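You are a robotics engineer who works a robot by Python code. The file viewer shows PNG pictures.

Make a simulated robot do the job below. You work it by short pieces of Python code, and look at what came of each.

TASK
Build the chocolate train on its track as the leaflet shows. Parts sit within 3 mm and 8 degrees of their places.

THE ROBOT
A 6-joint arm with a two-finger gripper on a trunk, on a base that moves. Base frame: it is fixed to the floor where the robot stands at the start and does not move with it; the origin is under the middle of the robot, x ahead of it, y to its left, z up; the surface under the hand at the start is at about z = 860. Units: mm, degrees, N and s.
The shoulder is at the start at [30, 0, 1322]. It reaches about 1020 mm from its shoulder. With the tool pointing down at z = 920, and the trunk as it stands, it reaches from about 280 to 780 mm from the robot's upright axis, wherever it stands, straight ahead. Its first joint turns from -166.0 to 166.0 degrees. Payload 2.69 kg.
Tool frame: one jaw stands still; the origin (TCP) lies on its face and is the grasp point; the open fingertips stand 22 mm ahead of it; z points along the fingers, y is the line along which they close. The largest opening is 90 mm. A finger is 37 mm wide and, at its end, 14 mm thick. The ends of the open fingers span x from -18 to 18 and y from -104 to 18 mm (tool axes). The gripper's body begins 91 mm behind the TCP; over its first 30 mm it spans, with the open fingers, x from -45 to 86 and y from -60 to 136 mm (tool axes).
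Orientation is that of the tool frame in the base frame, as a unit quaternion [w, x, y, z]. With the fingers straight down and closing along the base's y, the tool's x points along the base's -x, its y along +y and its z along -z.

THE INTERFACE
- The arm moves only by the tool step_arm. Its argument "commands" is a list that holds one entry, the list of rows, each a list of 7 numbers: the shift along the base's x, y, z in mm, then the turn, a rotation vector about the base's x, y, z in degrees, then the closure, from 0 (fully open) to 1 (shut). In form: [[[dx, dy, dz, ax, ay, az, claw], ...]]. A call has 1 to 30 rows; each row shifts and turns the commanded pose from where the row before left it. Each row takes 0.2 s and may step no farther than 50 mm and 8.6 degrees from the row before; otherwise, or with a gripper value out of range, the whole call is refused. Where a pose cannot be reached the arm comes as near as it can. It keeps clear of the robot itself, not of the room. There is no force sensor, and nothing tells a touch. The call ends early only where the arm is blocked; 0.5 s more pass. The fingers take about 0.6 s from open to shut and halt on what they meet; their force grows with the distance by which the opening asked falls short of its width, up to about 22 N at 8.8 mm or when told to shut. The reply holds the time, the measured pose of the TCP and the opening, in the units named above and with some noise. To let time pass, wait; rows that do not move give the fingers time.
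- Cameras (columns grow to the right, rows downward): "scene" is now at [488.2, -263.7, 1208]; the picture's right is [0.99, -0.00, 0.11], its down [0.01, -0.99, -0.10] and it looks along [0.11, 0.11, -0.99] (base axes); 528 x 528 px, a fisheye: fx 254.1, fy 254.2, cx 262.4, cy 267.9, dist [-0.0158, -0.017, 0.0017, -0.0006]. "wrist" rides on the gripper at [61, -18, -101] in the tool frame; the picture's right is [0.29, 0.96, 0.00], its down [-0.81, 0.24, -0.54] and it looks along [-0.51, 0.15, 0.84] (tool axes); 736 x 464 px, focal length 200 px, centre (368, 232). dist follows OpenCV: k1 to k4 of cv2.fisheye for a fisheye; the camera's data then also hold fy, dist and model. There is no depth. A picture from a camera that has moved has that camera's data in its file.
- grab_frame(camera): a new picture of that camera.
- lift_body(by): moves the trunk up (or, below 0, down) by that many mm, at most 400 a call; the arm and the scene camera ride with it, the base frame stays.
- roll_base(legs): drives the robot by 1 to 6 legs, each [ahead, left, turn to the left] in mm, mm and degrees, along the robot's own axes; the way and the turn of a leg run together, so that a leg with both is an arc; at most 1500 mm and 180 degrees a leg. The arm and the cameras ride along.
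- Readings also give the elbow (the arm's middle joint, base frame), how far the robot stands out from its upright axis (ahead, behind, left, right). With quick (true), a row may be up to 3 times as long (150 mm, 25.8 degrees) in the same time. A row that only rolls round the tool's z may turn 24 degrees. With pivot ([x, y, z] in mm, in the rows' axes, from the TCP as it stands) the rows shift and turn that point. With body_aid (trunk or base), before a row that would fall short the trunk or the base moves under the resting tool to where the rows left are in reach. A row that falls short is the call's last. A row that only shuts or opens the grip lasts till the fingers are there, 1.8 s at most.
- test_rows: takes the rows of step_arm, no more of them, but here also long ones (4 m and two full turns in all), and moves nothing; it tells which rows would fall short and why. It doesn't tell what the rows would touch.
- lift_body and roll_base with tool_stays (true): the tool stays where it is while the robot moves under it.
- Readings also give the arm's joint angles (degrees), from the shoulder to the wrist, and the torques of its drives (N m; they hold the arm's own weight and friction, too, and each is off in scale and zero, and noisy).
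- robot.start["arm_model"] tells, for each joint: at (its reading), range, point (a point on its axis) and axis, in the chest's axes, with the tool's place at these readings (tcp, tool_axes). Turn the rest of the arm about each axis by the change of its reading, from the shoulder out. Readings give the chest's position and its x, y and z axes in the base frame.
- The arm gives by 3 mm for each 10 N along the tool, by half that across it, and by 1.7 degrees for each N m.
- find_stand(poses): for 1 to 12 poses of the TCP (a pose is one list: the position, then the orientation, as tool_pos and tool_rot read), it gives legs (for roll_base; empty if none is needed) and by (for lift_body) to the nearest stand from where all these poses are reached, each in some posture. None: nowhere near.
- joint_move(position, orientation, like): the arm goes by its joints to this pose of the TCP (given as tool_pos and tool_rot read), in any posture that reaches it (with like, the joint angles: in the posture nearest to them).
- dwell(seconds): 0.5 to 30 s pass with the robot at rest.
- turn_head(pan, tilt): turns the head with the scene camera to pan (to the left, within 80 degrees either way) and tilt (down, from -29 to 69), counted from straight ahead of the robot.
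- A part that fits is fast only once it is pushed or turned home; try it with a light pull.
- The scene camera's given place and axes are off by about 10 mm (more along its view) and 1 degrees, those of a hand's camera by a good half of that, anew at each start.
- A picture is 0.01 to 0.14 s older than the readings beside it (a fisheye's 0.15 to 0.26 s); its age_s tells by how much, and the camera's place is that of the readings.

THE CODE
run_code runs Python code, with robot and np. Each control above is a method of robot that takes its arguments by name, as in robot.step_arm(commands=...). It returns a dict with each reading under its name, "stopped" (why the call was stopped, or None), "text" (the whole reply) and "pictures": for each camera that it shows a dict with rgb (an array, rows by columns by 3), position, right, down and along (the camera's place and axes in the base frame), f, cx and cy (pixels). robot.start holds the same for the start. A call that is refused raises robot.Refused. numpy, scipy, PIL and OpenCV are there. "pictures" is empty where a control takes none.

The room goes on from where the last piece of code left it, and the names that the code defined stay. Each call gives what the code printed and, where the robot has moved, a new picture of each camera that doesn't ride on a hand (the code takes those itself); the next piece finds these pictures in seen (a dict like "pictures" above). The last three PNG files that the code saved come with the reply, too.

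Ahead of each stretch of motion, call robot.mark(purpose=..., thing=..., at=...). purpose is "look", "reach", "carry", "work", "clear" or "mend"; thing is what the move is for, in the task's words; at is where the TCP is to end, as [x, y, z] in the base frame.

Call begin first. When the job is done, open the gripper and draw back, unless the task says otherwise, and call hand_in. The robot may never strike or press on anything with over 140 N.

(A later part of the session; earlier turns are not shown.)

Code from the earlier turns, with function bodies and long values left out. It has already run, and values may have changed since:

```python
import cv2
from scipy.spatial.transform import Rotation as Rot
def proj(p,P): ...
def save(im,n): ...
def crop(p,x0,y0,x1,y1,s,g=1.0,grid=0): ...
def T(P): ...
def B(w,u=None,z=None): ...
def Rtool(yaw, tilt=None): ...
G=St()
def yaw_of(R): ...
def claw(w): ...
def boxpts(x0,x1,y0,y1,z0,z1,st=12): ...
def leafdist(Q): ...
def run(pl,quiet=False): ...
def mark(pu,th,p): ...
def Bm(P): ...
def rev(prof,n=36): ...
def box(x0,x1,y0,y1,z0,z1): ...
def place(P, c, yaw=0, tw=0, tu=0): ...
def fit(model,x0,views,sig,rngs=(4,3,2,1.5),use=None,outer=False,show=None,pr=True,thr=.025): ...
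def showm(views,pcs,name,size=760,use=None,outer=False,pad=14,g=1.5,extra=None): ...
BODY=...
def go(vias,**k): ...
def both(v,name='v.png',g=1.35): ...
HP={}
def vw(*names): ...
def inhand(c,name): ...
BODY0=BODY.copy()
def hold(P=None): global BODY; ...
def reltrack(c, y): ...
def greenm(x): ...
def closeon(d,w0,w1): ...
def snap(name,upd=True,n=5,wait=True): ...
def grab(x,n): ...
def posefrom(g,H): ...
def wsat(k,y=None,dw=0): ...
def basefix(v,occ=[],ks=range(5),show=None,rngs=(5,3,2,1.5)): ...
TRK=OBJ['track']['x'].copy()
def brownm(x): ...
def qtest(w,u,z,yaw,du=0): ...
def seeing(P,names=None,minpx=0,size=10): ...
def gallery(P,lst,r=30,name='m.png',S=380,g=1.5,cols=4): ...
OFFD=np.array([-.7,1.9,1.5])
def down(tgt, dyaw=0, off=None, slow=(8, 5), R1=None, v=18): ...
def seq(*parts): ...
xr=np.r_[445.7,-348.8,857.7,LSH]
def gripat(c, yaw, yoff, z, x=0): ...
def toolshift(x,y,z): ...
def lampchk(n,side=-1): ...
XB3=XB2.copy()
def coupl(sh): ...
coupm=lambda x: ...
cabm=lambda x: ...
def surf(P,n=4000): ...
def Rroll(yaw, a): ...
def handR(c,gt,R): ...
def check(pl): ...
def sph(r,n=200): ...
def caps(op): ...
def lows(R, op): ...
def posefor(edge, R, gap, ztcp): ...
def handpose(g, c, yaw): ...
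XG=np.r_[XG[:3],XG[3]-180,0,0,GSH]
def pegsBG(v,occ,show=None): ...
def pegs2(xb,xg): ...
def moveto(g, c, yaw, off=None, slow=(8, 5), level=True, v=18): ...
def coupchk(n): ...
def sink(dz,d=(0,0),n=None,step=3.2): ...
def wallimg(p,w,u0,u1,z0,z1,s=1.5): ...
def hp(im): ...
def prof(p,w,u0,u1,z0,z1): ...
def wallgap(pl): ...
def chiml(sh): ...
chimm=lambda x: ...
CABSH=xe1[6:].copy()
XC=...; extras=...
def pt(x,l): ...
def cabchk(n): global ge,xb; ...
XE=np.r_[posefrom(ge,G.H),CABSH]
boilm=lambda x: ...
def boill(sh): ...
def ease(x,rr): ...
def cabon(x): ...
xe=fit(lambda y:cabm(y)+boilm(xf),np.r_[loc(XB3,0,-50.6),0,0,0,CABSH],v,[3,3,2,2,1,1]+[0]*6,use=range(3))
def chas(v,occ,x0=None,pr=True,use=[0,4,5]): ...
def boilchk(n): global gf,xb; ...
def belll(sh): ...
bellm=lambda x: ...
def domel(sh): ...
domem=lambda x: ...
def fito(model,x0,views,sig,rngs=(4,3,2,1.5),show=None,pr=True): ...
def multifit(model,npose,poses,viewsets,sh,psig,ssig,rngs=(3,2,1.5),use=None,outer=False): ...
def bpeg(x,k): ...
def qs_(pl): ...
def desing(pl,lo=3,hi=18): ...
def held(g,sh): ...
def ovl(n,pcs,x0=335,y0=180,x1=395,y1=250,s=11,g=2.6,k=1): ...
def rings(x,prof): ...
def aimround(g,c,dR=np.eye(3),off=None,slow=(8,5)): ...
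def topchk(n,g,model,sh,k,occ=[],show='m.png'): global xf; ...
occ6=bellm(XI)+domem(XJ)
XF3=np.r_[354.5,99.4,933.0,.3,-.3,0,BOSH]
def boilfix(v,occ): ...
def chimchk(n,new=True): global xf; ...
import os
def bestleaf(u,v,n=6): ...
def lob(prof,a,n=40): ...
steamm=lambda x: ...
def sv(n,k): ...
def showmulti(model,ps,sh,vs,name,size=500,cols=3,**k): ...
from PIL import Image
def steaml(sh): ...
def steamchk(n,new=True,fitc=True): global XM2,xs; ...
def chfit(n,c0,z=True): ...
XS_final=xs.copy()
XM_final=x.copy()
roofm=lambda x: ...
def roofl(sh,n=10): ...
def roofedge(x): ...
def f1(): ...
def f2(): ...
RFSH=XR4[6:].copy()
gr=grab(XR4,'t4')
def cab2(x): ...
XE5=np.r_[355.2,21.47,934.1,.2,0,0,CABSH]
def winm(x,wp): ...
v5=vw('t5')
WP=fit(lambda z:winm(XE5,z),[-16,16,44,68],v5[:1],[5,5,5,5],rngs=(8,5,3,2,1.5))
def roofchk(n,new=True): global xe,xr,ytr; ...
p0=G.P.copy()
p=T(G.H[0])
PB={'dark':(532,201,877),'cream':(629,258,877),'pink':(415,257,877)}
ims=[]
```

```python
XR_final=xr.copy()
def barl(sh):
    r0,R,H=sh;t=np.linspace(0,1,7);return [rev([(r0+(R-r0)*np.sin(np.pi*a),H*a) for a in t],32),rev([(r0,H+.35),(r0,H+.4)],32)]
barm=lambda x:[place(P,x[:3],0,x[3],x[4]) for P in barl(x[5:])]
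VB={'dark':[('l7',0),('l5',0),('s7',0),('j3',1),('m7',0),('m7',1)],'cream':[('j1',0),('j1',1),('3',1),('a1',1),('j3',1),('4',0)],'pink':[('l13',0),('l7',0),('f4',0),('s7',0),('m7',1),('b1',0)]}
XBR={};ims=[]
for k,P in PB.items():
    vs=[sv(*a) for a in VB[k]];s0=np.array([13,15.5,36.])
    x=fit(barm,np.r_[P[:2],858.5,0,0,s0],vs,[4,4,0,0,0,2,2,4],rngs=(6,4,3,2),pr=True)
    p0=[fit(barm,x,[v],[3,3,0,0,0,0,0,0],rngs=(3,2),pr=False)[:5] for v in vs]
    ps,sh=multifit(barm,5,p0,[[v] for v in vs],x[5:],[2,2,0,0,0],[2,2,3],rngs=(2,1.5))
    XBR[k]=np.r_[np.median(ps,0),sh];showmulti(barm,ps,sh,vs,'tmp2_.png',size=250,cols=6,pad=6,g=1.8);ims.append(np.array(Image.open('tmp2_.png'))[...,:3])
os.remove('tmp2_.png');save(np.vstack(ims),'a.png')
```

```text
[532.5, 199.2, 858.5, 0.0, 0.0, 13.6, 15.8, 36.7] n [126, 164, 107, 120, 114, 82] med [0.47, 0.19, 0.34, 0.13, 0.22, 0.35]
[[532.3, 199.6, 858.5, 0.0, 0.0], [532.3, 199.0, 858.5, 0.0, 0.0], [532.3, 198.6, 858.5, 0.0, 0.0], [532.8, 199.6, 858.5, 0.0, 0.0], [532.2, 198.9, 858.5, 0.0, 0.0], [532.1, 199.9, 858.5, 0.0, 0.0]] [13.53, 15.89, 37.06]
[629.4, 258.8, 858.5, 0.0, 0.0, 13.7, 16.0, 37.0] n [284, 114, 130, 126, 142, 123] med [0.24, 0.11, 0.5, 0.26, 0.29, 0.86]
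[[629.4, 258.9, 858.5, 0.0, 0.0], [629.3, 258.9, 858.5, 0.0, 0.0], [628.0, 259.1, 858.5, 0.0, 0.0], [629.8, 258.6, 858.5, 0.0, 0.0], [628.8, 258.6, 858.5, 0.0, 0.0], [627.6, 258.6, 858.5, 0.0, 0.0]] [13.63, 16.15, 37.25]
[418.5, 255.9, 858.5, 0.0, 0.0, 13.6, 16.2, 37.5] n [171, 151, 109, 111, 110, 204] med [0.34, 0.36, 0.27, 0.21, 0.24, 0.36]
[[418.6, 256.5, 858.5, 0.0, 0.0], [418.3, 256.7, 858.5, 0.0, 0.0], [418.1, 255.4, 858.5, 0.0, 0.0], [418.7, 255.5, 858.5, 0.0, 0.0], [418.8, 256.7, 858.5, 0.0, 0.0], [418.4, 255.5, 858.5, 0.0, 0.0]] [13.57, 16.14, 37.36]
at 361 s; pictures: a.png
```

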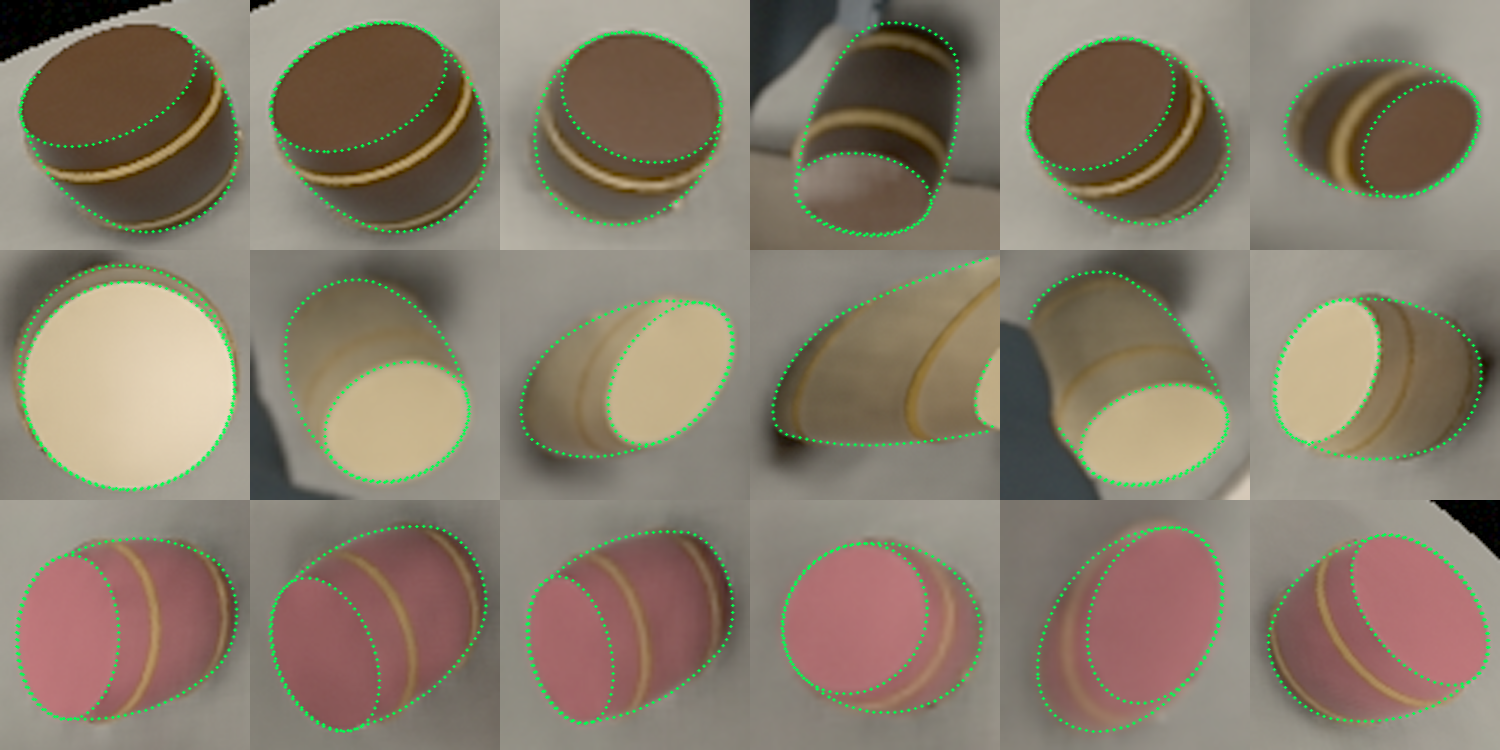

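```python
hold(None);BRSH=np.array([13.58,16.08,37.2])
print(len(BODY0),BODY0.min(0),BODY0.max(0))
for z in np.unique(BODY0[:,2].round(-1)):
    m=BODY0[:,2].round(-1)==z;print(z,BODY0[m].min(0)[:2].round(),BODY0[m].max(0)[:2].round(),end=' | ')
print()
def Rlean(yaw,roll=0,pitch=0): return Rroll(yaw,roll)@Rot.from_rotvec([0,np.radians(pitch),0]).as_matrix()
def barpose(c,R,gap,dz=0): return T(B(c[0],c[1],c[2]+18.6+dz)-R@np.array([0,-16.1-gap,10.5]))
fing=boxpts(-21,21,-64,18,-91,24) if 'boxpts' in globals() else None
for k in XBR:
    c=XBR[k][:3];print(k,c.round(1))
    for Y in (-120,-105,-90,-75,-60,-45,-30,-15,0,15,30):
        R=Rtool(Y);out=[]
        for dz in (0,50,100,150):
            p=barpose(c,R,3.5,dz);d=leafdist(BODY0@R.T+B(*p));out.append(round(d.min()))
        p=barpose(c,R,3.5);d=leafdist(BODY0@R.T+B(*p));print('  ',Y,out,BODY0[d.argmin()].round(),qtest(*p,Y))
```

```text
2643 [ -50.  -70. -260.] [ 86. 140.  22.]
-260.0 [-50. -50.] [50. 50.] | -250.0 [-50. -50.] [50. 50.] | -240.0 [-50. -50.] [50. 50.] | -220.0 [-50. -50.] [ 50. 140.] | -210.0 [-50. -50.] [ 50. 140.] | -200.0 [-50. -50.] [ 50. 140.] | -190.0 [-50. -50.] [50. 50.] | -180.0 [-45.  45.] [ 45. 140.] | -170.0 [-50. -50.] [ 50. 140.] | -160.0 [-50. -50.] [ 50. 140.] | -150.0 [-50. -60.] [ 86. 140.] | -140.0 [-45. -60.] [86. 60.] | -130.0 [-45.  45.] [ 45. 140.] | -120.0 [-45. -60.] [ 86. 140.] | -110.0 [-45. -60.] [ 86. 140.] | -100.0 [-45.  45.] [ 45. 140.] | -90.0 [-45. -70.] [86. 60.] | -80.0 [-45. -70.] [ 45. 140.] | -70.0 [-45. -70.] [ 45. 140.] | -60.0 [-45.  45.] [ 45. 140.] | -50.0 [-20. -70.] [20. 22.] | -40.0 [-20. -70.] [20. 22.] | -30.0 [-20. -70.] [20. 22.] | -20.0 [-18. -60.] [18. 18.] | -0.0 [-18. -60.] [18. 18.] | 10.0 [-18. -60.] [18. 18.] | 20.0 [-18. -60.] [18. 18.] | 
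dark [532.3 199.3 858.5]
   -120 [0, 0, 0, 0] [ -12.   50. -174.] (array([ -8.,  82.,  87.,   1.,  11., 147.]), np.float64(0.0), 71)
   -105 [0, 0, 0, 1] [ -50.   50. -174.] (array([ -9.,  82.,  86.,   1.,  12., 132.]), np.float64(0.0), 72)
   -90 [0, 0, 1, 2] [ -45.   12. -135.] (array([ -9.,  82.,  85.,   1.,  12., 118.]), np.float64(0.0), 74)
   -75 [2, 4, 11, 14] [-45. -24. -91.] (array([-10.,  82.,  85.,   1.,  13., 103.]), np.float64(0.0), 77)
   -60 [3, 5, 15, 29] [-45. -36. -91.] (array([-10.,  83.,  85.,   1.,  13.,  89.]), np.float64(0.0), 81)
   -45 [0, 0, 9, 27] [ -7. -70. -30.] (array([-11.,  82.,  85.,   1.,  13.,  74.]), np.float64(0.0), 86)
   -30 [0, 0, 2, 23] [-20. -57. -79.] (array([-11.,  82.,  85.,   1.,  12.,  60.]), np.float64(0.0), 91)
   -15 [0, 0, 1, 17] [ -50.  -50. -150.] (array([-12.,  82.,  86.,   1.,  12.,  45.]), np.float64(0.0), 95)
   0 [0, 0, 1, 8] [ -6. -60. -91.] (array([-12.,  82.,  87.,   1.,  11.,  30.]), np.float64(0.0), 99)
   15 [1, 0, 1, 6] [ 20. -57. -67.] (array([-12.,  82.,  88.,   1.,  10.,  16.]), np.float64(0.0), 102)
   30 [2, 1, 1, 8] [   7.  -60. -106.] (array([-12.,  82.,  89.,   1.,  10.,   1.]), np.float64(0.0), 104)
cream [629.  258.7 858.5]
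   -120 [39, 39, 41, 44] [ -50.   25. -236.] (array([ -9.,  90.,  59.,   0.,  31., 148.]), np.float64(0.0), 87)
   -105 [48, 48, 49, 53] [ -50.    0. -236.] (array([ -9.,  91.,  57.,   0.,  32., 133.]), np.float64(0.0), 91)
   -90 [50, 50, 51, 55] [ -50.  -25. -236.] (array([-10.,  91.,  56.,   0.,  32., 119.]), np.float64(0.0), 96)
   -75 [44, 44, 46, 50] [ -50.  -50. -223.] (array([-10.,  91.,  56.,   0.,  33., 104.]), np.float64(0.0), 100)
   -60 [41, 41, 41, 41] [ -50.  -50. -236.] (array([-11.,  92.,  56.,   0.,  33.,  89.]), np.float64(0.0), 104)
   -45 [47, 47, 40, 40] [ -50.  -50. -236.] (array([-11.,  91.,  56.,   0.,  33.,  75.]), np.float64(0.0), 108)
   -30 [59, 57, 49, 46] [ -50.  -50. -236.] (array([-12.,  91.,  56.,   0.,  32.,  60.]), np.float64(0.0), 111)
   -15 [68, 62, 54, 47] [ -25.  -50. -236.] (array([-12.,  91.,  57.,   0.,  32.,  46.]), np.float64(0.0), 113)
   0 [59, 59, 51, 49] [  73.  -60. -120.] (array([-12.,  90.,  59.,   0.,  31.,  31.]), np.float64(0.0), 114)
   15 [38, 39, 47, 46] [  86.  -60. -120.] (array([-12.,  90.,  60.,   0.,  30.,  16.]), np.float64(0.0), 115)
   30 [22, 22, 29, 42] [  86.  -60. -150.] (array([-12.,  89.,  62.,   0.,  29.,   1.]), np.float64(0.0), 113)
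pink [418.5 256.  858.5]
   -120 [0, 2, 24, 47] [-45. 140. -85.] (array([-21.,  80.,  99.,   6.,   1., 154.]), np.float64(0.0), 184)
   -105 [12, 12, 19, 42] [ -45.  140. -134.] (array([-22.,  80.,  98.,   4.,   2., 141.]), np.float64(0.0), 185)
   -90 [52, 52, 52, 58] [ -45.  140. -158.] (array([-22.,  80.,  97.,   3.,   3., 128.]), np.float64(0.0), 187)
   -75 [74, 82, 89, 97] [-45.  45. -60.] (array([-23.,  80.,  97.,   3.,   3., 114.]), np.float64(0.0), 190)
   -60 [92, 101, 114, 128] [-18. -21.  22.] (array([-23.,  80.,  96.,   3.,   3., 100.]), np.float64(0.0), 194)
   -45 [87, 101, 120, 139] [-18. -47.  22.] (array([-24.,  80.,  96.,   3.,   4.,  85.]), np.float64(0.0), 199)
   -30 [77, 92, 113, 136] [-18. -60.  22.] (array([-24.,  80.,  96.,   3.,   3.,  71.]), np.float64(0.0), 203)
   -15 [70, 84, 105, 127] [-18. -60.  22.] (array([-25.,  80.,  97.,   3.,   3.,  56.]), np.float64(0.0), 208)
   0 [66, 79, 99, 120] [-18. -60.  22.] (array([-26.,  80.,  97.,   4.,   3.,  41.]), np.float64(0.0), 212)
   15 [67, 78, 96, 116] [-18. -60.  22.] (array([-26.,  80.,  98.,   5.,   2.,  25.]), np.float64(0.0), 215)
   30 [69, 81, 97, 115] [  6. -60.  22.] (array([-26.,  80.,  99.,   8.,   1.,   8.]), np.float64(0.0), 218)
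at 361 s; pictures: none, as the robot has not moved
```

```python
c=XBR['dark'][:3]
print(T(Rlean(-90,0,10)@[0,0,-100.]).round(1))
for pit in (-5,-7,-9,-11):
    for Y in (-90,-80,-70,-60,-50):
        R=Rlean(Y,0,pit);out=[]
        for dz in (0,25,50,100,150):
            p=barpose(c,R,3.5,dz);d=leafdist(BODY0@R.T+B(*p));out.append(round(d.min()))
        p=barpose(c,R,3.5);d=leafdist(BODY0@R.T+B(*p));print(pit,Y,out,BODY0[d.argmin()].round(),end=' ; ')
    print()
W=[T(P) for k in range(5) for P in wsat(k,TRK[:4])];print([(P.min(0).round().tolist(),P.max(0).round().tolist()) for P in W[-10:]])
print([(T(P).min(0).round().tolist(),T(P).max(0).round().tolist()) for P in greenm(XG)]);print([(T(P).min(0).round().tolist(),T(P).max(0).round().tolist()) for P in coupm(XC)][:1])
print(XG.round(2))
```

```text
[  0.  -17.4  98.5]
-5 -90 [4, 5, 5, 4, 2] [-45. -12. -91.] ; -5 -80 [6, 9, 10, 15, 15] [-45. -24. -91.] ; -5 -70 [5, 9, 9, 18, 26] [-45. -24. -91.] ; -5 -60 [3, 6, 5, 15, 29] [-45. -36. -91.] ; -5 -50 [1, 3, 3, 10, 28] [-20. -70. -30.] ; 
-7 -90 [8, 8, 9, 7, 4] [-45. -12. -91.] ; -7 -80 [10, 12, 14, 19, 17] [-45. -24. -91.] ; -7 -70 [9, 11, 8, 18, 28] [-45. -24. -91.] ; -7 -60 [6, 7, 5, 15, 29] [-20. -70. -30.] ; -7 -50 [0, 3, 3, 10, 28] [-20. -70. -30.] ; 
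-9 -90 [12, 12, 13, 11, 7] [-45. -12. -91.] ; -9 -80 [13, 16, 15, 21, 20] [-45. -24. -91.] ; -9 -70 [12, 11, 8, 18, 28] [-45. -24. -91.] ; -9 -60 [8, 7, 5, 15, 29] [-20. -70. -30.] ; -9 -50 [1, 4, 2, 10, 28] [-20. -70. -30.] ; 
-11 -90 [16, 16, 16, 14, 10] [-45. -12. -91.] ; -11 -80 [17, 15, 15, 20, 23] [-45. -24. -91.] ; -11 -70 [15, 11, 8, 18, 27] [-18. -60. -17.] ; -11 -60 [9, 7, 5, 15, 28] [-20. -70. -30.] ; -11 -50 [2, 5, 2, 10, 28] [-20. -70. -30.] ; 
[([323.0, -99.0, 903.0], [383.0, -87.0, 914.0]), ([383.0, -116.0, 885.0], [387.0, -70.0, 932.0]), ([387.0, -113.0, 889.0], [399.0, -73.0, 928.0]), ([319.0, -116.0, 885.0], [323.0, -69.0, 932.0]), ([307.0, -112.0, 889.0], [319.0, -73.0, 928.0]), ([323.0, -165.0, 903.0], [383.0, -153.0, 914.0]), ([382.0, -183.0, 885.0], [387.0, -136.0, 932.0]), ([387.0, -179.0, 889.0], [398.0, -140.0, 928.0]), ([318.0, -182.0, 885.0], [323.0, -136.0, 932.0]), ([307.0, -179.0, 889.0], [319.0, -139.0, 928.0])]
[([323.0, -200.0, 915.0], [381.0, -45.0, 933.0]), ([348.0, -183.0, 933.0], [357.0, -173.0, 945.0]), ([347.0, -142.0, 933.0], [357.0, -133.0, 945.0]), ([347.0, -102.0, 933.0], [357.0, -92.0, 945.0]), ([347.0, -61.0, 933.0], [357.0, -51.0, 945.0])]
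[([341.0, -66.0, 932.0], [366.0, -9.0, 942.0])]
[ 352.17 -122.42  932.68  180.41    0.      0.    153.84   56.65   17.68   55.93   40.78    4.89   12.02    9.34    3.85]
at 361 s; pictures: none, as the robot has not moved
```

```python
for k in XBR: XBR[k][5:]=BRSH
RD=Rlean(-81,0,-9);hv=barpose(XBR['dark'][:3],RD,3.5,1.5+52);print(hv)
dpad=B(1,0,0)
def f1(): return [(G.P,G.R,claw(60)),(G.P+dpad*1.2,G.R,claw(66)),(G.P+dpad*2.5,G.R,claw(66))]
def f2():
    G.off=B(*OFFD);h=T(G.P)+OFFD
    return desing(go([(h[0]+2,h[1],1108),(440,205,1108),(hv[0],hv[1]+8,1020),hv],yaw=yaw_of(RD),R1=RD,width=43,yspan=(.2,.75),rspan=(.2,.8),cspan=(.25,.8),rad=50,vstart=(8,14),vend=(18,10)))
o0=G.off.copy();pa,pb=seq(f1,f2);G.off=o0
ok=check(pa+pb);print(np.round([np.r_[T(p),yaw_of(R),np.degrees(np.arcsin(R[2,1])),np.degrees(np.arcsin(R[2,0])),90*(1-c),leafdist(BODY@R.T+p).min()] for p,R,c in pa+pb]).astype(int).tolist());print(qs_(pb))
```

```text
[551.40966655 204.00064463 940.97072758]
rows 18 hand-leaflet 14 arm axis-leaflet 121 ikerr 0.5 max|q4| 24 q end [-13.  76.  88. -24.  21. 136.] | every row is in reach
[[382, 20, 1035, -90, 6, -1, 60, 85], [384, 20, 1035, -90, 6, -1, 66, 84], [385, 20, 1035, -90, 6, -1, 66, 82], [385, 20, 1043, -90, 6, -1, 66, 86], [386, 20, 1064, -90, 6, -1, 66, 96], [390, 32, 1094, -90, 6, -1, 66, 108], [401, 68, 1106, -90, 6, 0, 66, 104], [412, 107, 1106, -89, 4, 1, 65, 90], [424, 146, 1106, -87, 2, 1, 61, 75], [439, 183, 1103, -85, 1, -1, 56, 59], [468, 203, 1085, -83, 1, -5, 50, 35], [499, 207, 1060, -81, 0, -8, 46, 29], [530, 208, 1033, -81, 0, -9, 43, 26], [548, 208, 999, -81, 0, -9, 43, 22], [552, 205, 971, -81, 0, -9, 43, 20], [552, 204, 956, -81, 0, -9, 43, 17], [552, 203, 947, -81, 0, -9, 43, 16], [552, 202, 939, -81, 0, -9, 43, 14]]
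[[141, 5, -25, 100], [142, 5, -23, 100], [144, 7, -18, 100], [141, 8, -13, 104], [136, 7, -7, 108], [131, 10, 0, 106], [124, -12, 8, 131], [115, -18, 14, 137], [108, -22, 19, 138], [100, -22, 22, 136], [94, -22, 22, 134], [91, -22, 22, 135], [90, -23, 21, 135], [89, -23, 21, 136], [88, -24, 21, 136]]
at 361 s; pictures: scene
```

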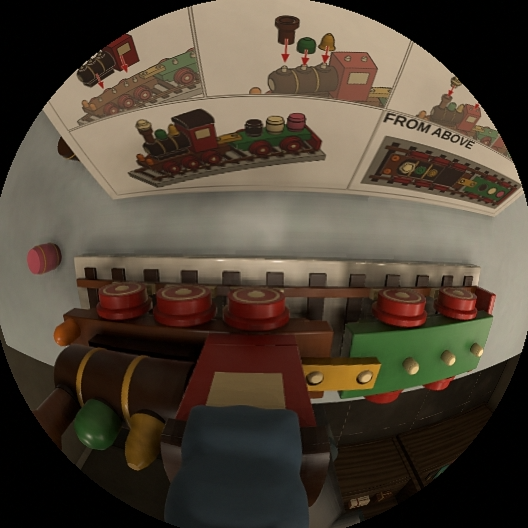

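```python
mark('clear','roof',T(G.H[0]+2.5*dpad));run(pa,quiet=True)
mark('reach','dark barrel',hv);run(pb)
v=snap('u1');XD1=fit(barm,XBR['dark'],v,[3,3,2,0,0,0,0,0],rngs=(4,3,2,1.5),show='m.png');both(v)
print(leafdist(BODY@G.H[1].T+G.H[0]).min())
```

```text
t 366.4 cmd [552.1 202.1 939.5] meas-cmd [-1.5  0.3  2. ] rot [ 0.02  0.42 -0.45] grip 43.3 q [-13.7, 75.6, 0.0, 89.2, -23.6, 20.6, 136.4] tq [-0.96, -32.0, 2.22, -2.2, 0.16, 0.26, -0.4] chest [42.3, -75.8, 1466.0]
u1 hand [551.2 203.1 941.5] off [-0.9  1.   2.1] yaw -81.46 tilt [-8.73 -0.89] spread 1.2 head [ 0.01 -0.56] 44
[532.3, 198.9, 859.2, 0.0, 0.0, 13.6, 16.1, 37.2] n [93, 95] med [0.1, 0.14]
16.121794013090213
at 367 s; pictures: scene, m.png, v.png
```

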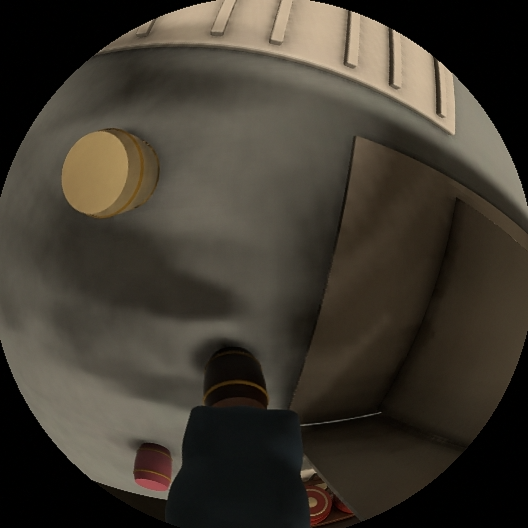

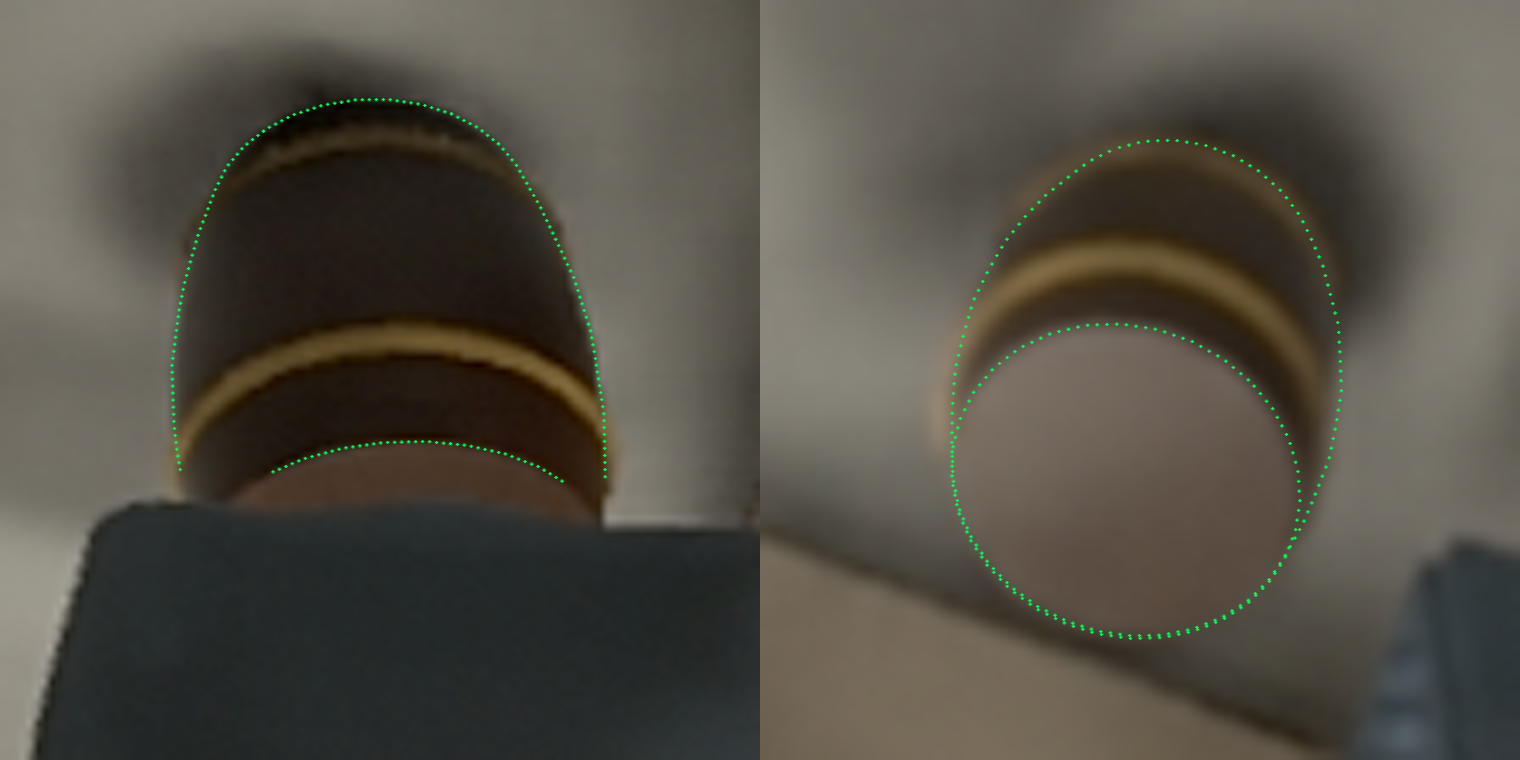

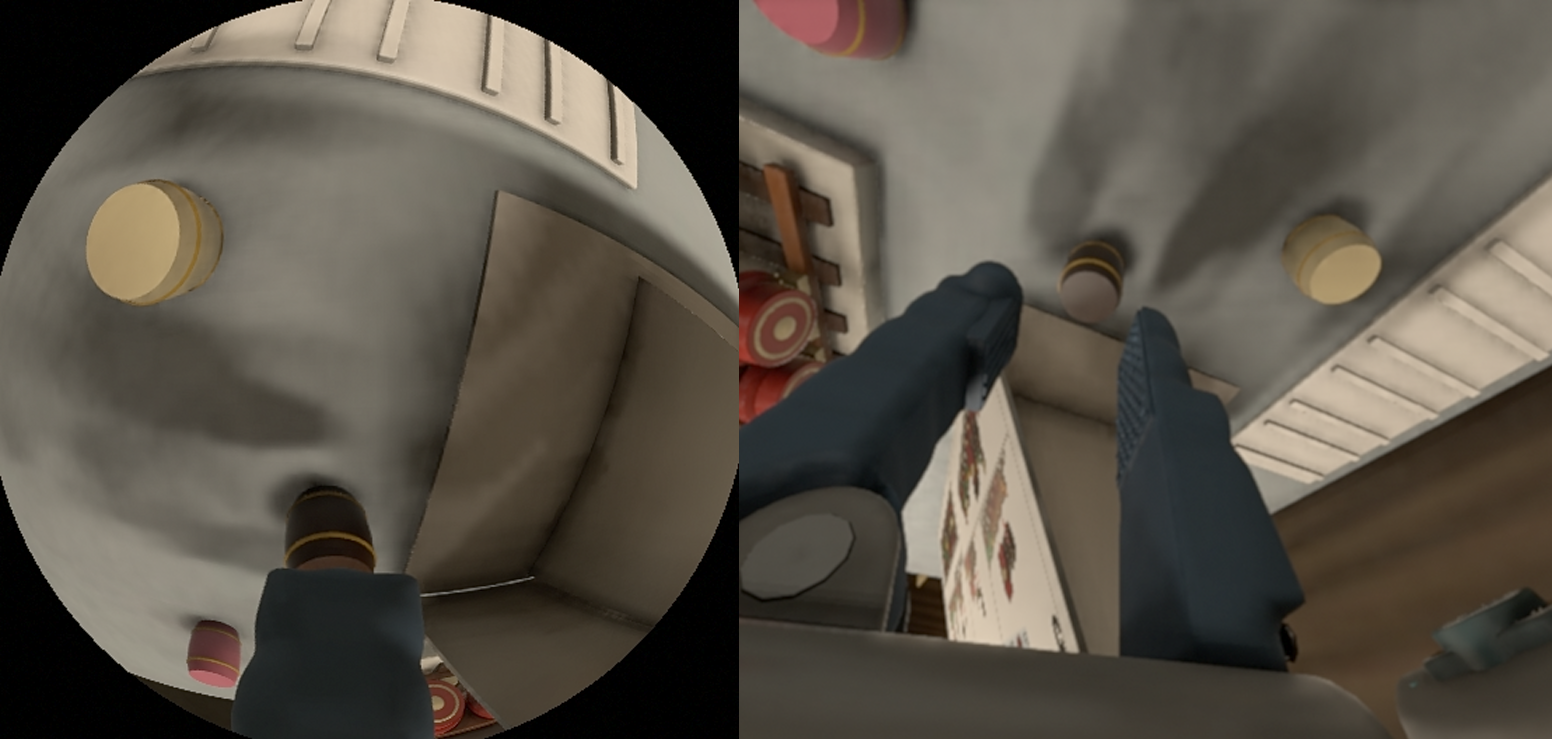

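```python
def barl(sh):
    r0,R,H,rh,hh,th=sh;t=np.linspace(0,1,7)
    return [rev([(r0+(R-r0)*np.sin(np.pi*a),H*a) for a in t],32),rev([(r0,H+.35),(r0,H+.4)],32),rev([(rh,hh-th/2),(rh,hh+th/2)],32),rev([(rh,H-hh-th/2),(rh,H-hh+th/2)],32)]
x=fit(barm,np.r_[XD1,16.2,7.5,1.6],v,[3,3,2,0,0,.5,.5,1,.5,1,.5],rngs=(2,1.5,1.2),show='m.png');BRSH=x[5:].copy();XD1=x
for k in XBR: XBR[k]=np.r_[XBR[k][:5],BRSH]
im=np.ascontiguousarray(crop(v[1],230,160,430,440,3,1.6))
for a in proj(v[1],Bm(np.array([[470+.505*s,159,863+.863*s] for s in range(0,305,10)]))): cv2.circle(im,tuple(((a-[230,160]+.5)*3).astype(int)),2,(0,255,80),-1)
save(im,'a.png')
Rc=RD@G.H[1].T@G.R;tg=barpose(XD1[:3],RD,3.2,1.);print(tg)
pl=down(tg,dyaw=(yaw_of(Rc)-yaw_of(G.R)+180)%360-180,R1=Rc,off=(-.6,1.5,1.8));print(check(pl))
```

```text
[532.2, 199.0, 859.0, 0.0, 0.0, 13.7, 16.0, 37.4, 15.8, 7.5, 1.9] n [169, 146] med [0.08, 0.14]
[550.96646741 203.62921065 888.94937919]
rows 6 hand-leaflet 12 arm axis-leaflet 105 ikerr 0.0 max|q4| 27 q end [-14.  83.  83. -27.  19. 138.] | every row is in reach
False
at 367 s; pictures: scene, m.png, a.png
```

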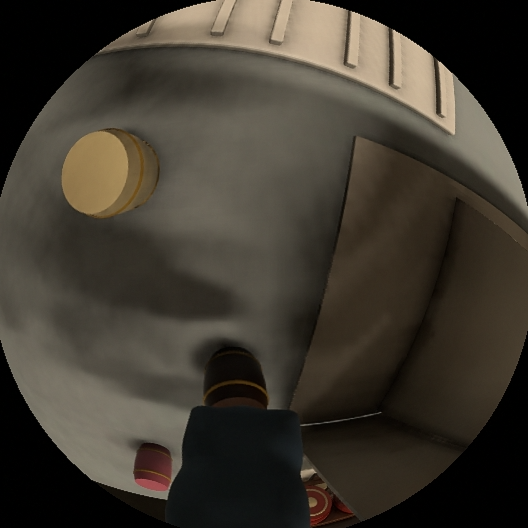

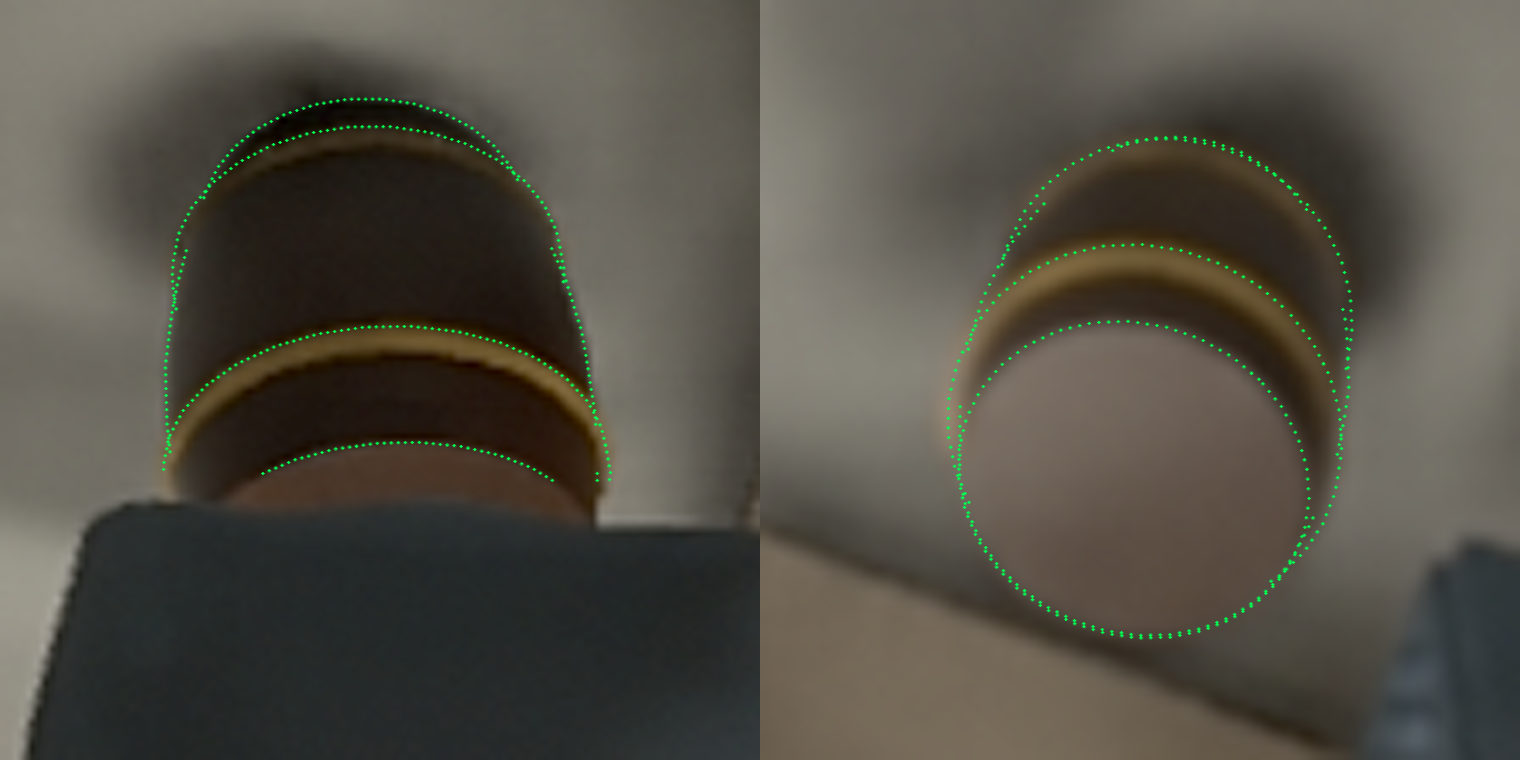

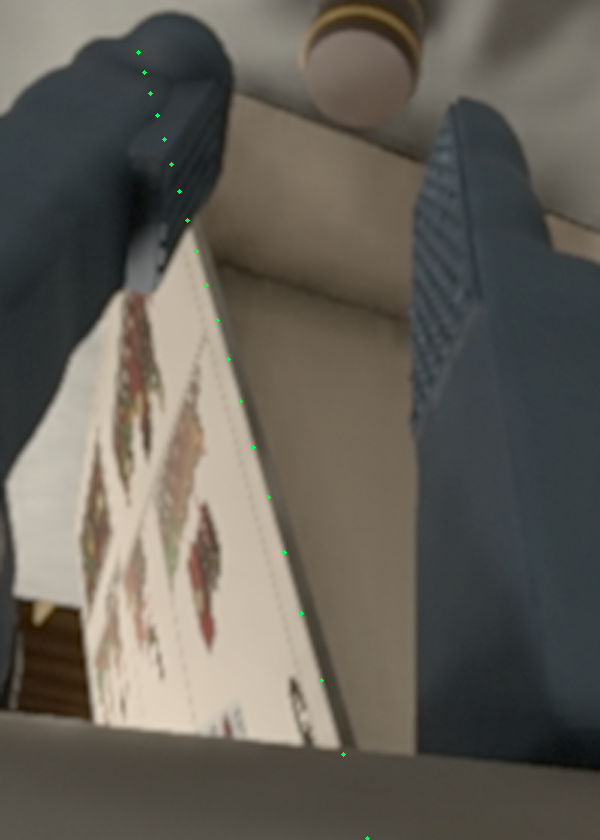

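```python
mark('reach','dark barrel',tg);run(pl)
def barhand(n,x0,free=True):
    v=vw(n);x=fit(barm,x0,v,[3,3,0,0,0]+[0]*6,rngs=(3,2,1.5),pr=False)
    y=fit(barm,x,v,[3,3,2,3,3]+[0]*6,rngs=(2,1.5),pr=False);showm(v,barm(x),'m.png')
    print('fixed',x[:3].round(1),'belly in hand',inhand(x[:3]+[0,0,18.7],n).round(2),'free',y[:5].round(1),inhand(pt(np.r_[y[:3],0,y[3:5]],[0,0,18.7]),n).round(2));return x
v=snap('u2');XD2=barhand('u2',XD1)
```

```text
t 368.6 cmd [551.6 202.1 887.1] meas-cmd [-0.5  1.5 -0. ] rot [ 0.09  0.3  -0.3 ] grip 43.3 q [-13.9, 82.7, 0.0, 83.2, -26.0, 19.3, 138.6] tq [-1.02, -31.0, 2.5, -2.49, 0.32, 0.46, -0.46] chest [42.2, -75.7, 1466.0]
u2 hand [551.  203.7 887.8] off [-0.5  1.5  0.6] yaw -80.99 tilt [-8.72 -1.45] spread 0.5 head [ 0.04 -0.59] 50
fixed [532.7 199.4 859. ] belly in hand [  0.22 -18.73  10.14] free [533.  198.2 857.4  -0.1  -0.3] [ -0.74 -18.74  11.94]
at 369 s; pictures: scene, m.png
```

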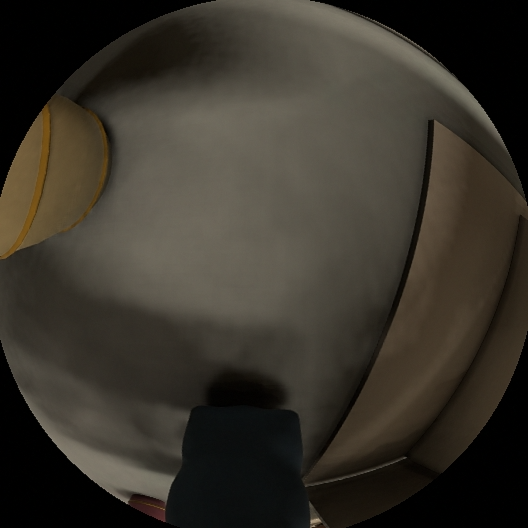

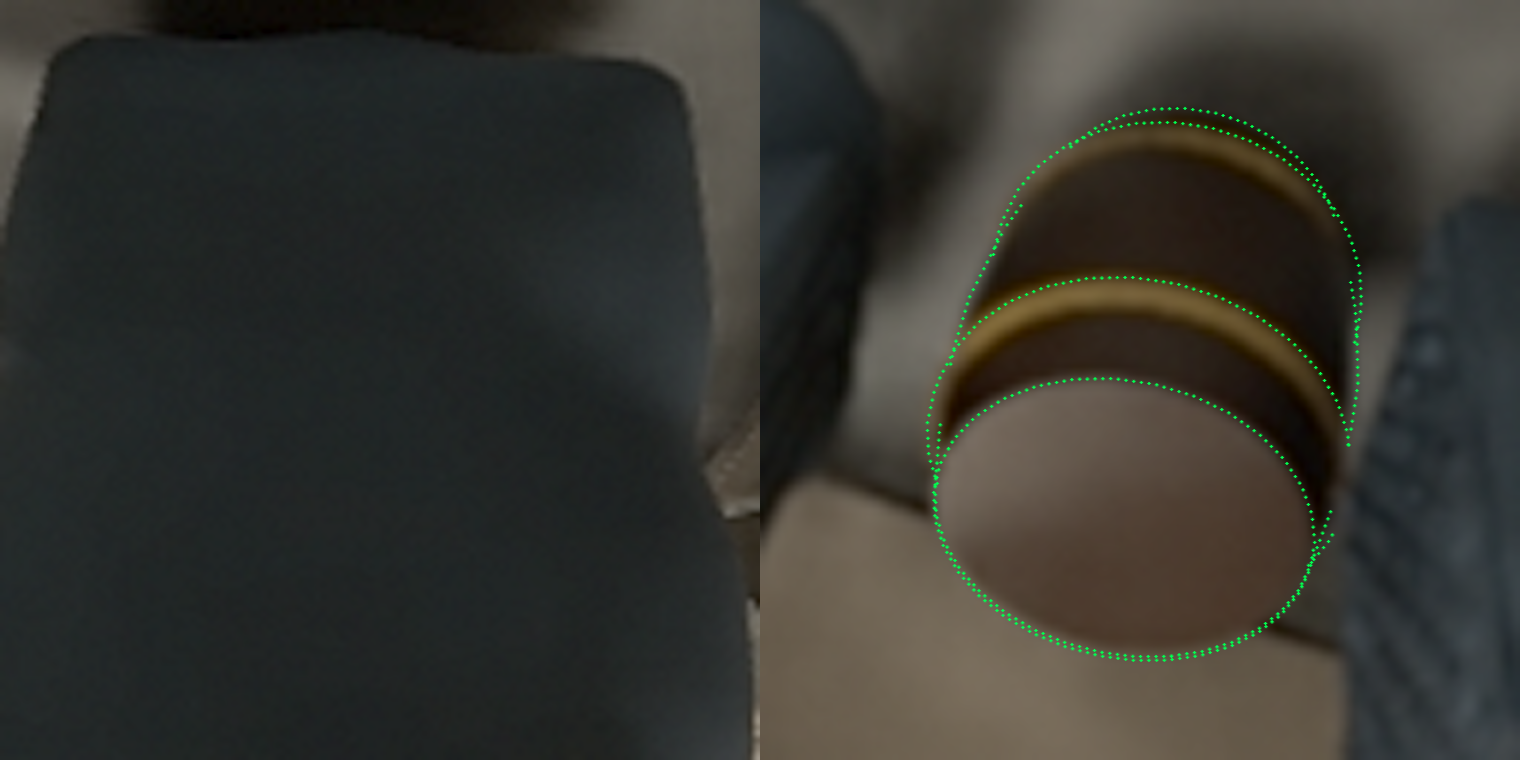

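```python
d=toolshift(0,-3.3,0);d[2]=.8
mark('reach','dark barrel',T(G.H[0]+d));closeon(d,39,26)
v=snap('u3');XD3=barhand('u3',XD2)
```

```text
t 369.9 cmd [548.3 201.6 887.9] meas-cmd [-0.1  1.2  0.2] rot [-0.01  0.36 -0.3 ] grip 30.7 q [-14.0, 82.5, 0.0, 83.6, -26.3, 19.2, 138.9] tq [-1.54, -30.72, 2.37, -2.73, 0.27, 0.4, -0.43] chest [42.2, -75.8, 1466.0]
u3 hand [548.6 202.8 888.8] off [0.3 1.2 0.9] yaw -81.00 tilt [-8.85 -1.26] spread 0.9 head [ 0.04 -0.59] 47
fixed [533.8 199.1 859. ] belly in hand [  0.42 -15.12  11.28] free [533.5 198.3 857.9  -0.1   0.7] [ -0.17 -15.31  12.48]
at 370 s; pictures: scene, m.png
```

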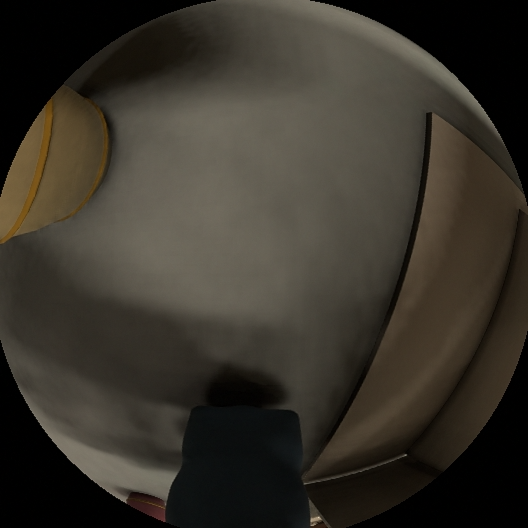

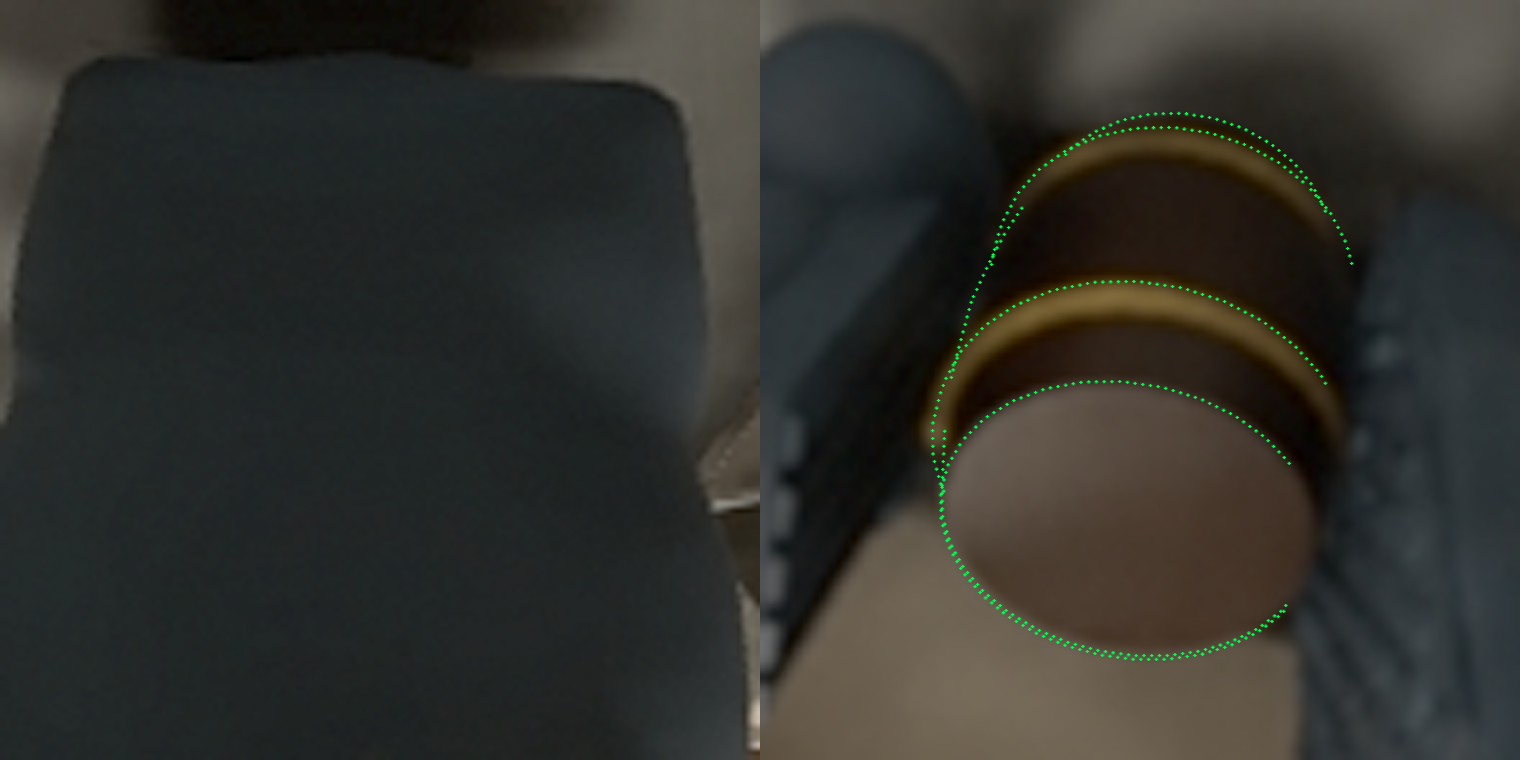

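```python
def bx(x): return np.r_[x[:3],0,x[3:5]]
XD3[2]=858.7;XD3=fit(barm,XD3,v,[3,3,0,0,0]+[0]*6,rngs=(2,1.5),pr=False);gd=grab(bx(XD3),'u3');print(gd[0].round(2))
P,R=HP['u3'];hold((np.vstack(barm(XD3))[::9]-P)@R)
def gpeg(x,k): return pt(x,[0,x[9]-x[10]*k,0])
PG=[gpeg(XG,k) for k in range(4)];print(np.round(PG,1))
hs,Rs=handpose(gd,PG[2]+[.3,0,30],6.);print(hs,yaw_of(Rs))
G.off=B(*OFFD);h=T(G.P)+OFFD
pl=go([(h[0]-2,h[1]+5,1020),(440,205,1112),(395,-60,1112),(hs[0],hs[1]-2,1045),hs],yaw=yaw_of(Rs),R1=Rs,yspan=(.3,.8),rspan=(.3,.8),rad=50,vstart=(8,14),vend=(14,8))
pl=desing(pl);ok=check(pl)
def show(pl): print(np.round([np.r_[T(p),yaw_of(R),np.degrees(np.arcsin(R[2,1])),np.degrees(np.arcsin(R[2,0])),90*(1-c),leafdist(BODY@R.T+p).min(),traingap(p,R)] for p,R,c in pl]).astype(int).tolist());print(qs_(pl))
from scipy.spatial import cKDTree
TRN=np.vstack([surf(P,1500) for P in roofm(XR_final)+steamm(XS_final)+chimm(XM_final)+occ6+cabm(XE)+boilm(XF3)+coupm(XC)[:1]+extras(XB3)]);TK=cKDTree(TRN)
def traingap(p,R): return TK.query(BODY@R.T+p)[0].min()
show(pl)
```

```text
[  3.19 -15.07  30.06]
[[ 352.6 -178.3  932.7]
 [ 352.3 -137.6  932.7]
 [ 352.   -96.8  932.7]
 [ 351.7  -56.   932.7]]
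[366.51984582 -91.40613084 992.832339  ] -75.0018912426373
rows 20 hand-leaflet 12 arm axis-leaflet 110 ikerr 0.1 max|q4| 27 q end [ 21.  68. 137.  18. -29.  57.] | every row is in reach
[[548, 202, 896, -81, 0, -9, 26, 12, 100], [548, 203, 917, -81, 0, -9, 26, 13, 100], [547, 204, 951, -81, 0, -9, 26, 17, 105], [545, 205, 990, -81, 0, -9, 26, 22, 110], [530, 206, 1027, -81, 0, -9, 26, 24, 102], [503, 205, 1056, -81, 0, -9, 26, 30, 86], [473, 204, 1083, -80, 0, -9, 26, 43, 60], [445, 187, 1104, -80, 0, -8, 26, 58, 40], [432, 151, 1110, -79, -1, -5, 26, 65, 29], [425, 111, 1110, -78, -2, -2, 26, 67, 28], [418, 72, 1110, -77, -1, 0, 26, 72, 53], [412, 32, 1110, -76, 0, 0, 26, 79, 54], [405, -7, 1110, -75, 1, -3, 26, 88, 53], [397, -46, 1106, -75, 1, -5, 26, 94, 57], [384, -75, 1083, -75, 0, -9, 26, 94, 62], [373, -89, 1049, -75, 0, -9, 26, 86, 62], [368, -93, 1021, -75, 0, -9, 26, 76, 53], [367, -94, 1005, -75, 0, -9, 26, 69, 40], [367, -94, 998, -75, 0, -9, 26, 65, 33], [367, -93, 991, -75, 0, -9, 26, 62, 29]]
[[84, -27, 19, 139], [87, -27, 19, 139], [91, -26, 20, 138], [95, -24, 21, 137], [101, -24, 21, 137], [107, -25, 20, 140], [113, -26, 19, 143], [120, -25, 16, 142], [126, -23, 11, 134], [131, -15, 5, 119], [135, 4, 1, 93], [138, 1, -3, 89], [141, 19, -7, 66], [143, 24, -12, 55], [143, 27, -18, 50], [142, 22, -24, 54], [140, 19, -27, 55], [138, 19, -28, 56], [138, 18, -28, 56], [137, 18, -29, 57]]
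at 370 s; pictures: scene
```

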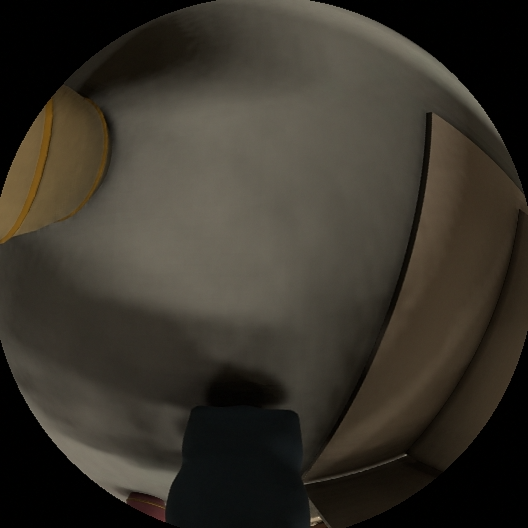

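```python
mark('carry','dark barrel',hs);run(pl)
DONE=[];ENG=roofm(XR_final)+cabm(XE)+coupm(XC)[:1]+brownm(XB3)[:1]
def barchk(n,k,new=True,g=None):
    global xb_,xg_,ytr
    g=g or gd;v=snap(n) if new else vw(n);p_=posefrom(g,G.H);x0=np.r_[p_[:3],p_[4:6],BRSH]
    xb_=fit(lambda y:barm(y)+DONE,x0,v,[2,2,0,0,0]+[0]*6,rngs=(2,1.5),use=range(4),pr=False)
    y=fit(lambda y:barm(y)+DONE,xb_,v,[2,2,0,3,3]+[0]*6,rngs=(2,1.5),use=range(4),pr=False)
    print('base in hand',inhand(xb_,n).round(2),'tilt',x0[3:5].round(1),'free',inhand(y,n).round(2),y[3:5].round(1))
    oc=barm(xb_)+DONE+ENG
    ytr=basefix(v,occ=greenm(XG)+brownm(XB3)+boilm(XF3)+oc,rngs=(3,2,1.5))
    x0=XG.copy();x0[:3]+=ytr[:3]-TRK[:3]
    xg_=fit(lambda z:greenm(z)+oc,x0,v,[2,2,1,.5,0,0]+[0]*9,rngs=(3,2,1.5),use=range(5),pr=False)
    pg=gpeg(xg_,k);print('green',xg_[:4].round(2),'peg',pg.round(2),'err',(xb_[:3]-pg).round(2),'vs track',reltrack(xb_,ytr).round(2),'grip',G.r['grip_width'])
    showm(v,greenm(xg_)+oc,'m.png',use=range(9),pad=6,g=1.8);return v
v=barchk('u4',2);both(v)
```

```text
t 375.0 cmd [367.2 -93.3 991.3] meas-cmd [-1.  -0.   1.1] rot [ 0.01  0.27 -0.34] grip 30.7 q [20.1, 67.6, 0.0, 137.7, 17.8, -28.9, 58.1] tq [-1.21, -23.15, 2.51, 5.33, 0.33, 0.07, -0.44] chest [41.0, -79.7, 1466.1]
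u4 hand [366.4 -93.2 992.6] off [-0.8  0.1  1.3] yaw -75.51 tilt [-8.36 -1.88] spread 1.1 head [ 0.05 -0.53] 41
base in hand [  3.3  -14.86  30.04] tilt [0.3 0.2] free [  3.32 -14.55  30.03] [ 0.5 -0.3]
track seen at [-0.08  0.41 -0.08  0.  ]
green [ 352.43 -121.85  932.57  180.76] peg [352.09 -96.23 932.57] err [ 0.09 -1.87 29.9 ] vs track [ -0.79 -98.51  73.82] grip 30.7
at 376 s; pictures: scene, m.png, v.png
```

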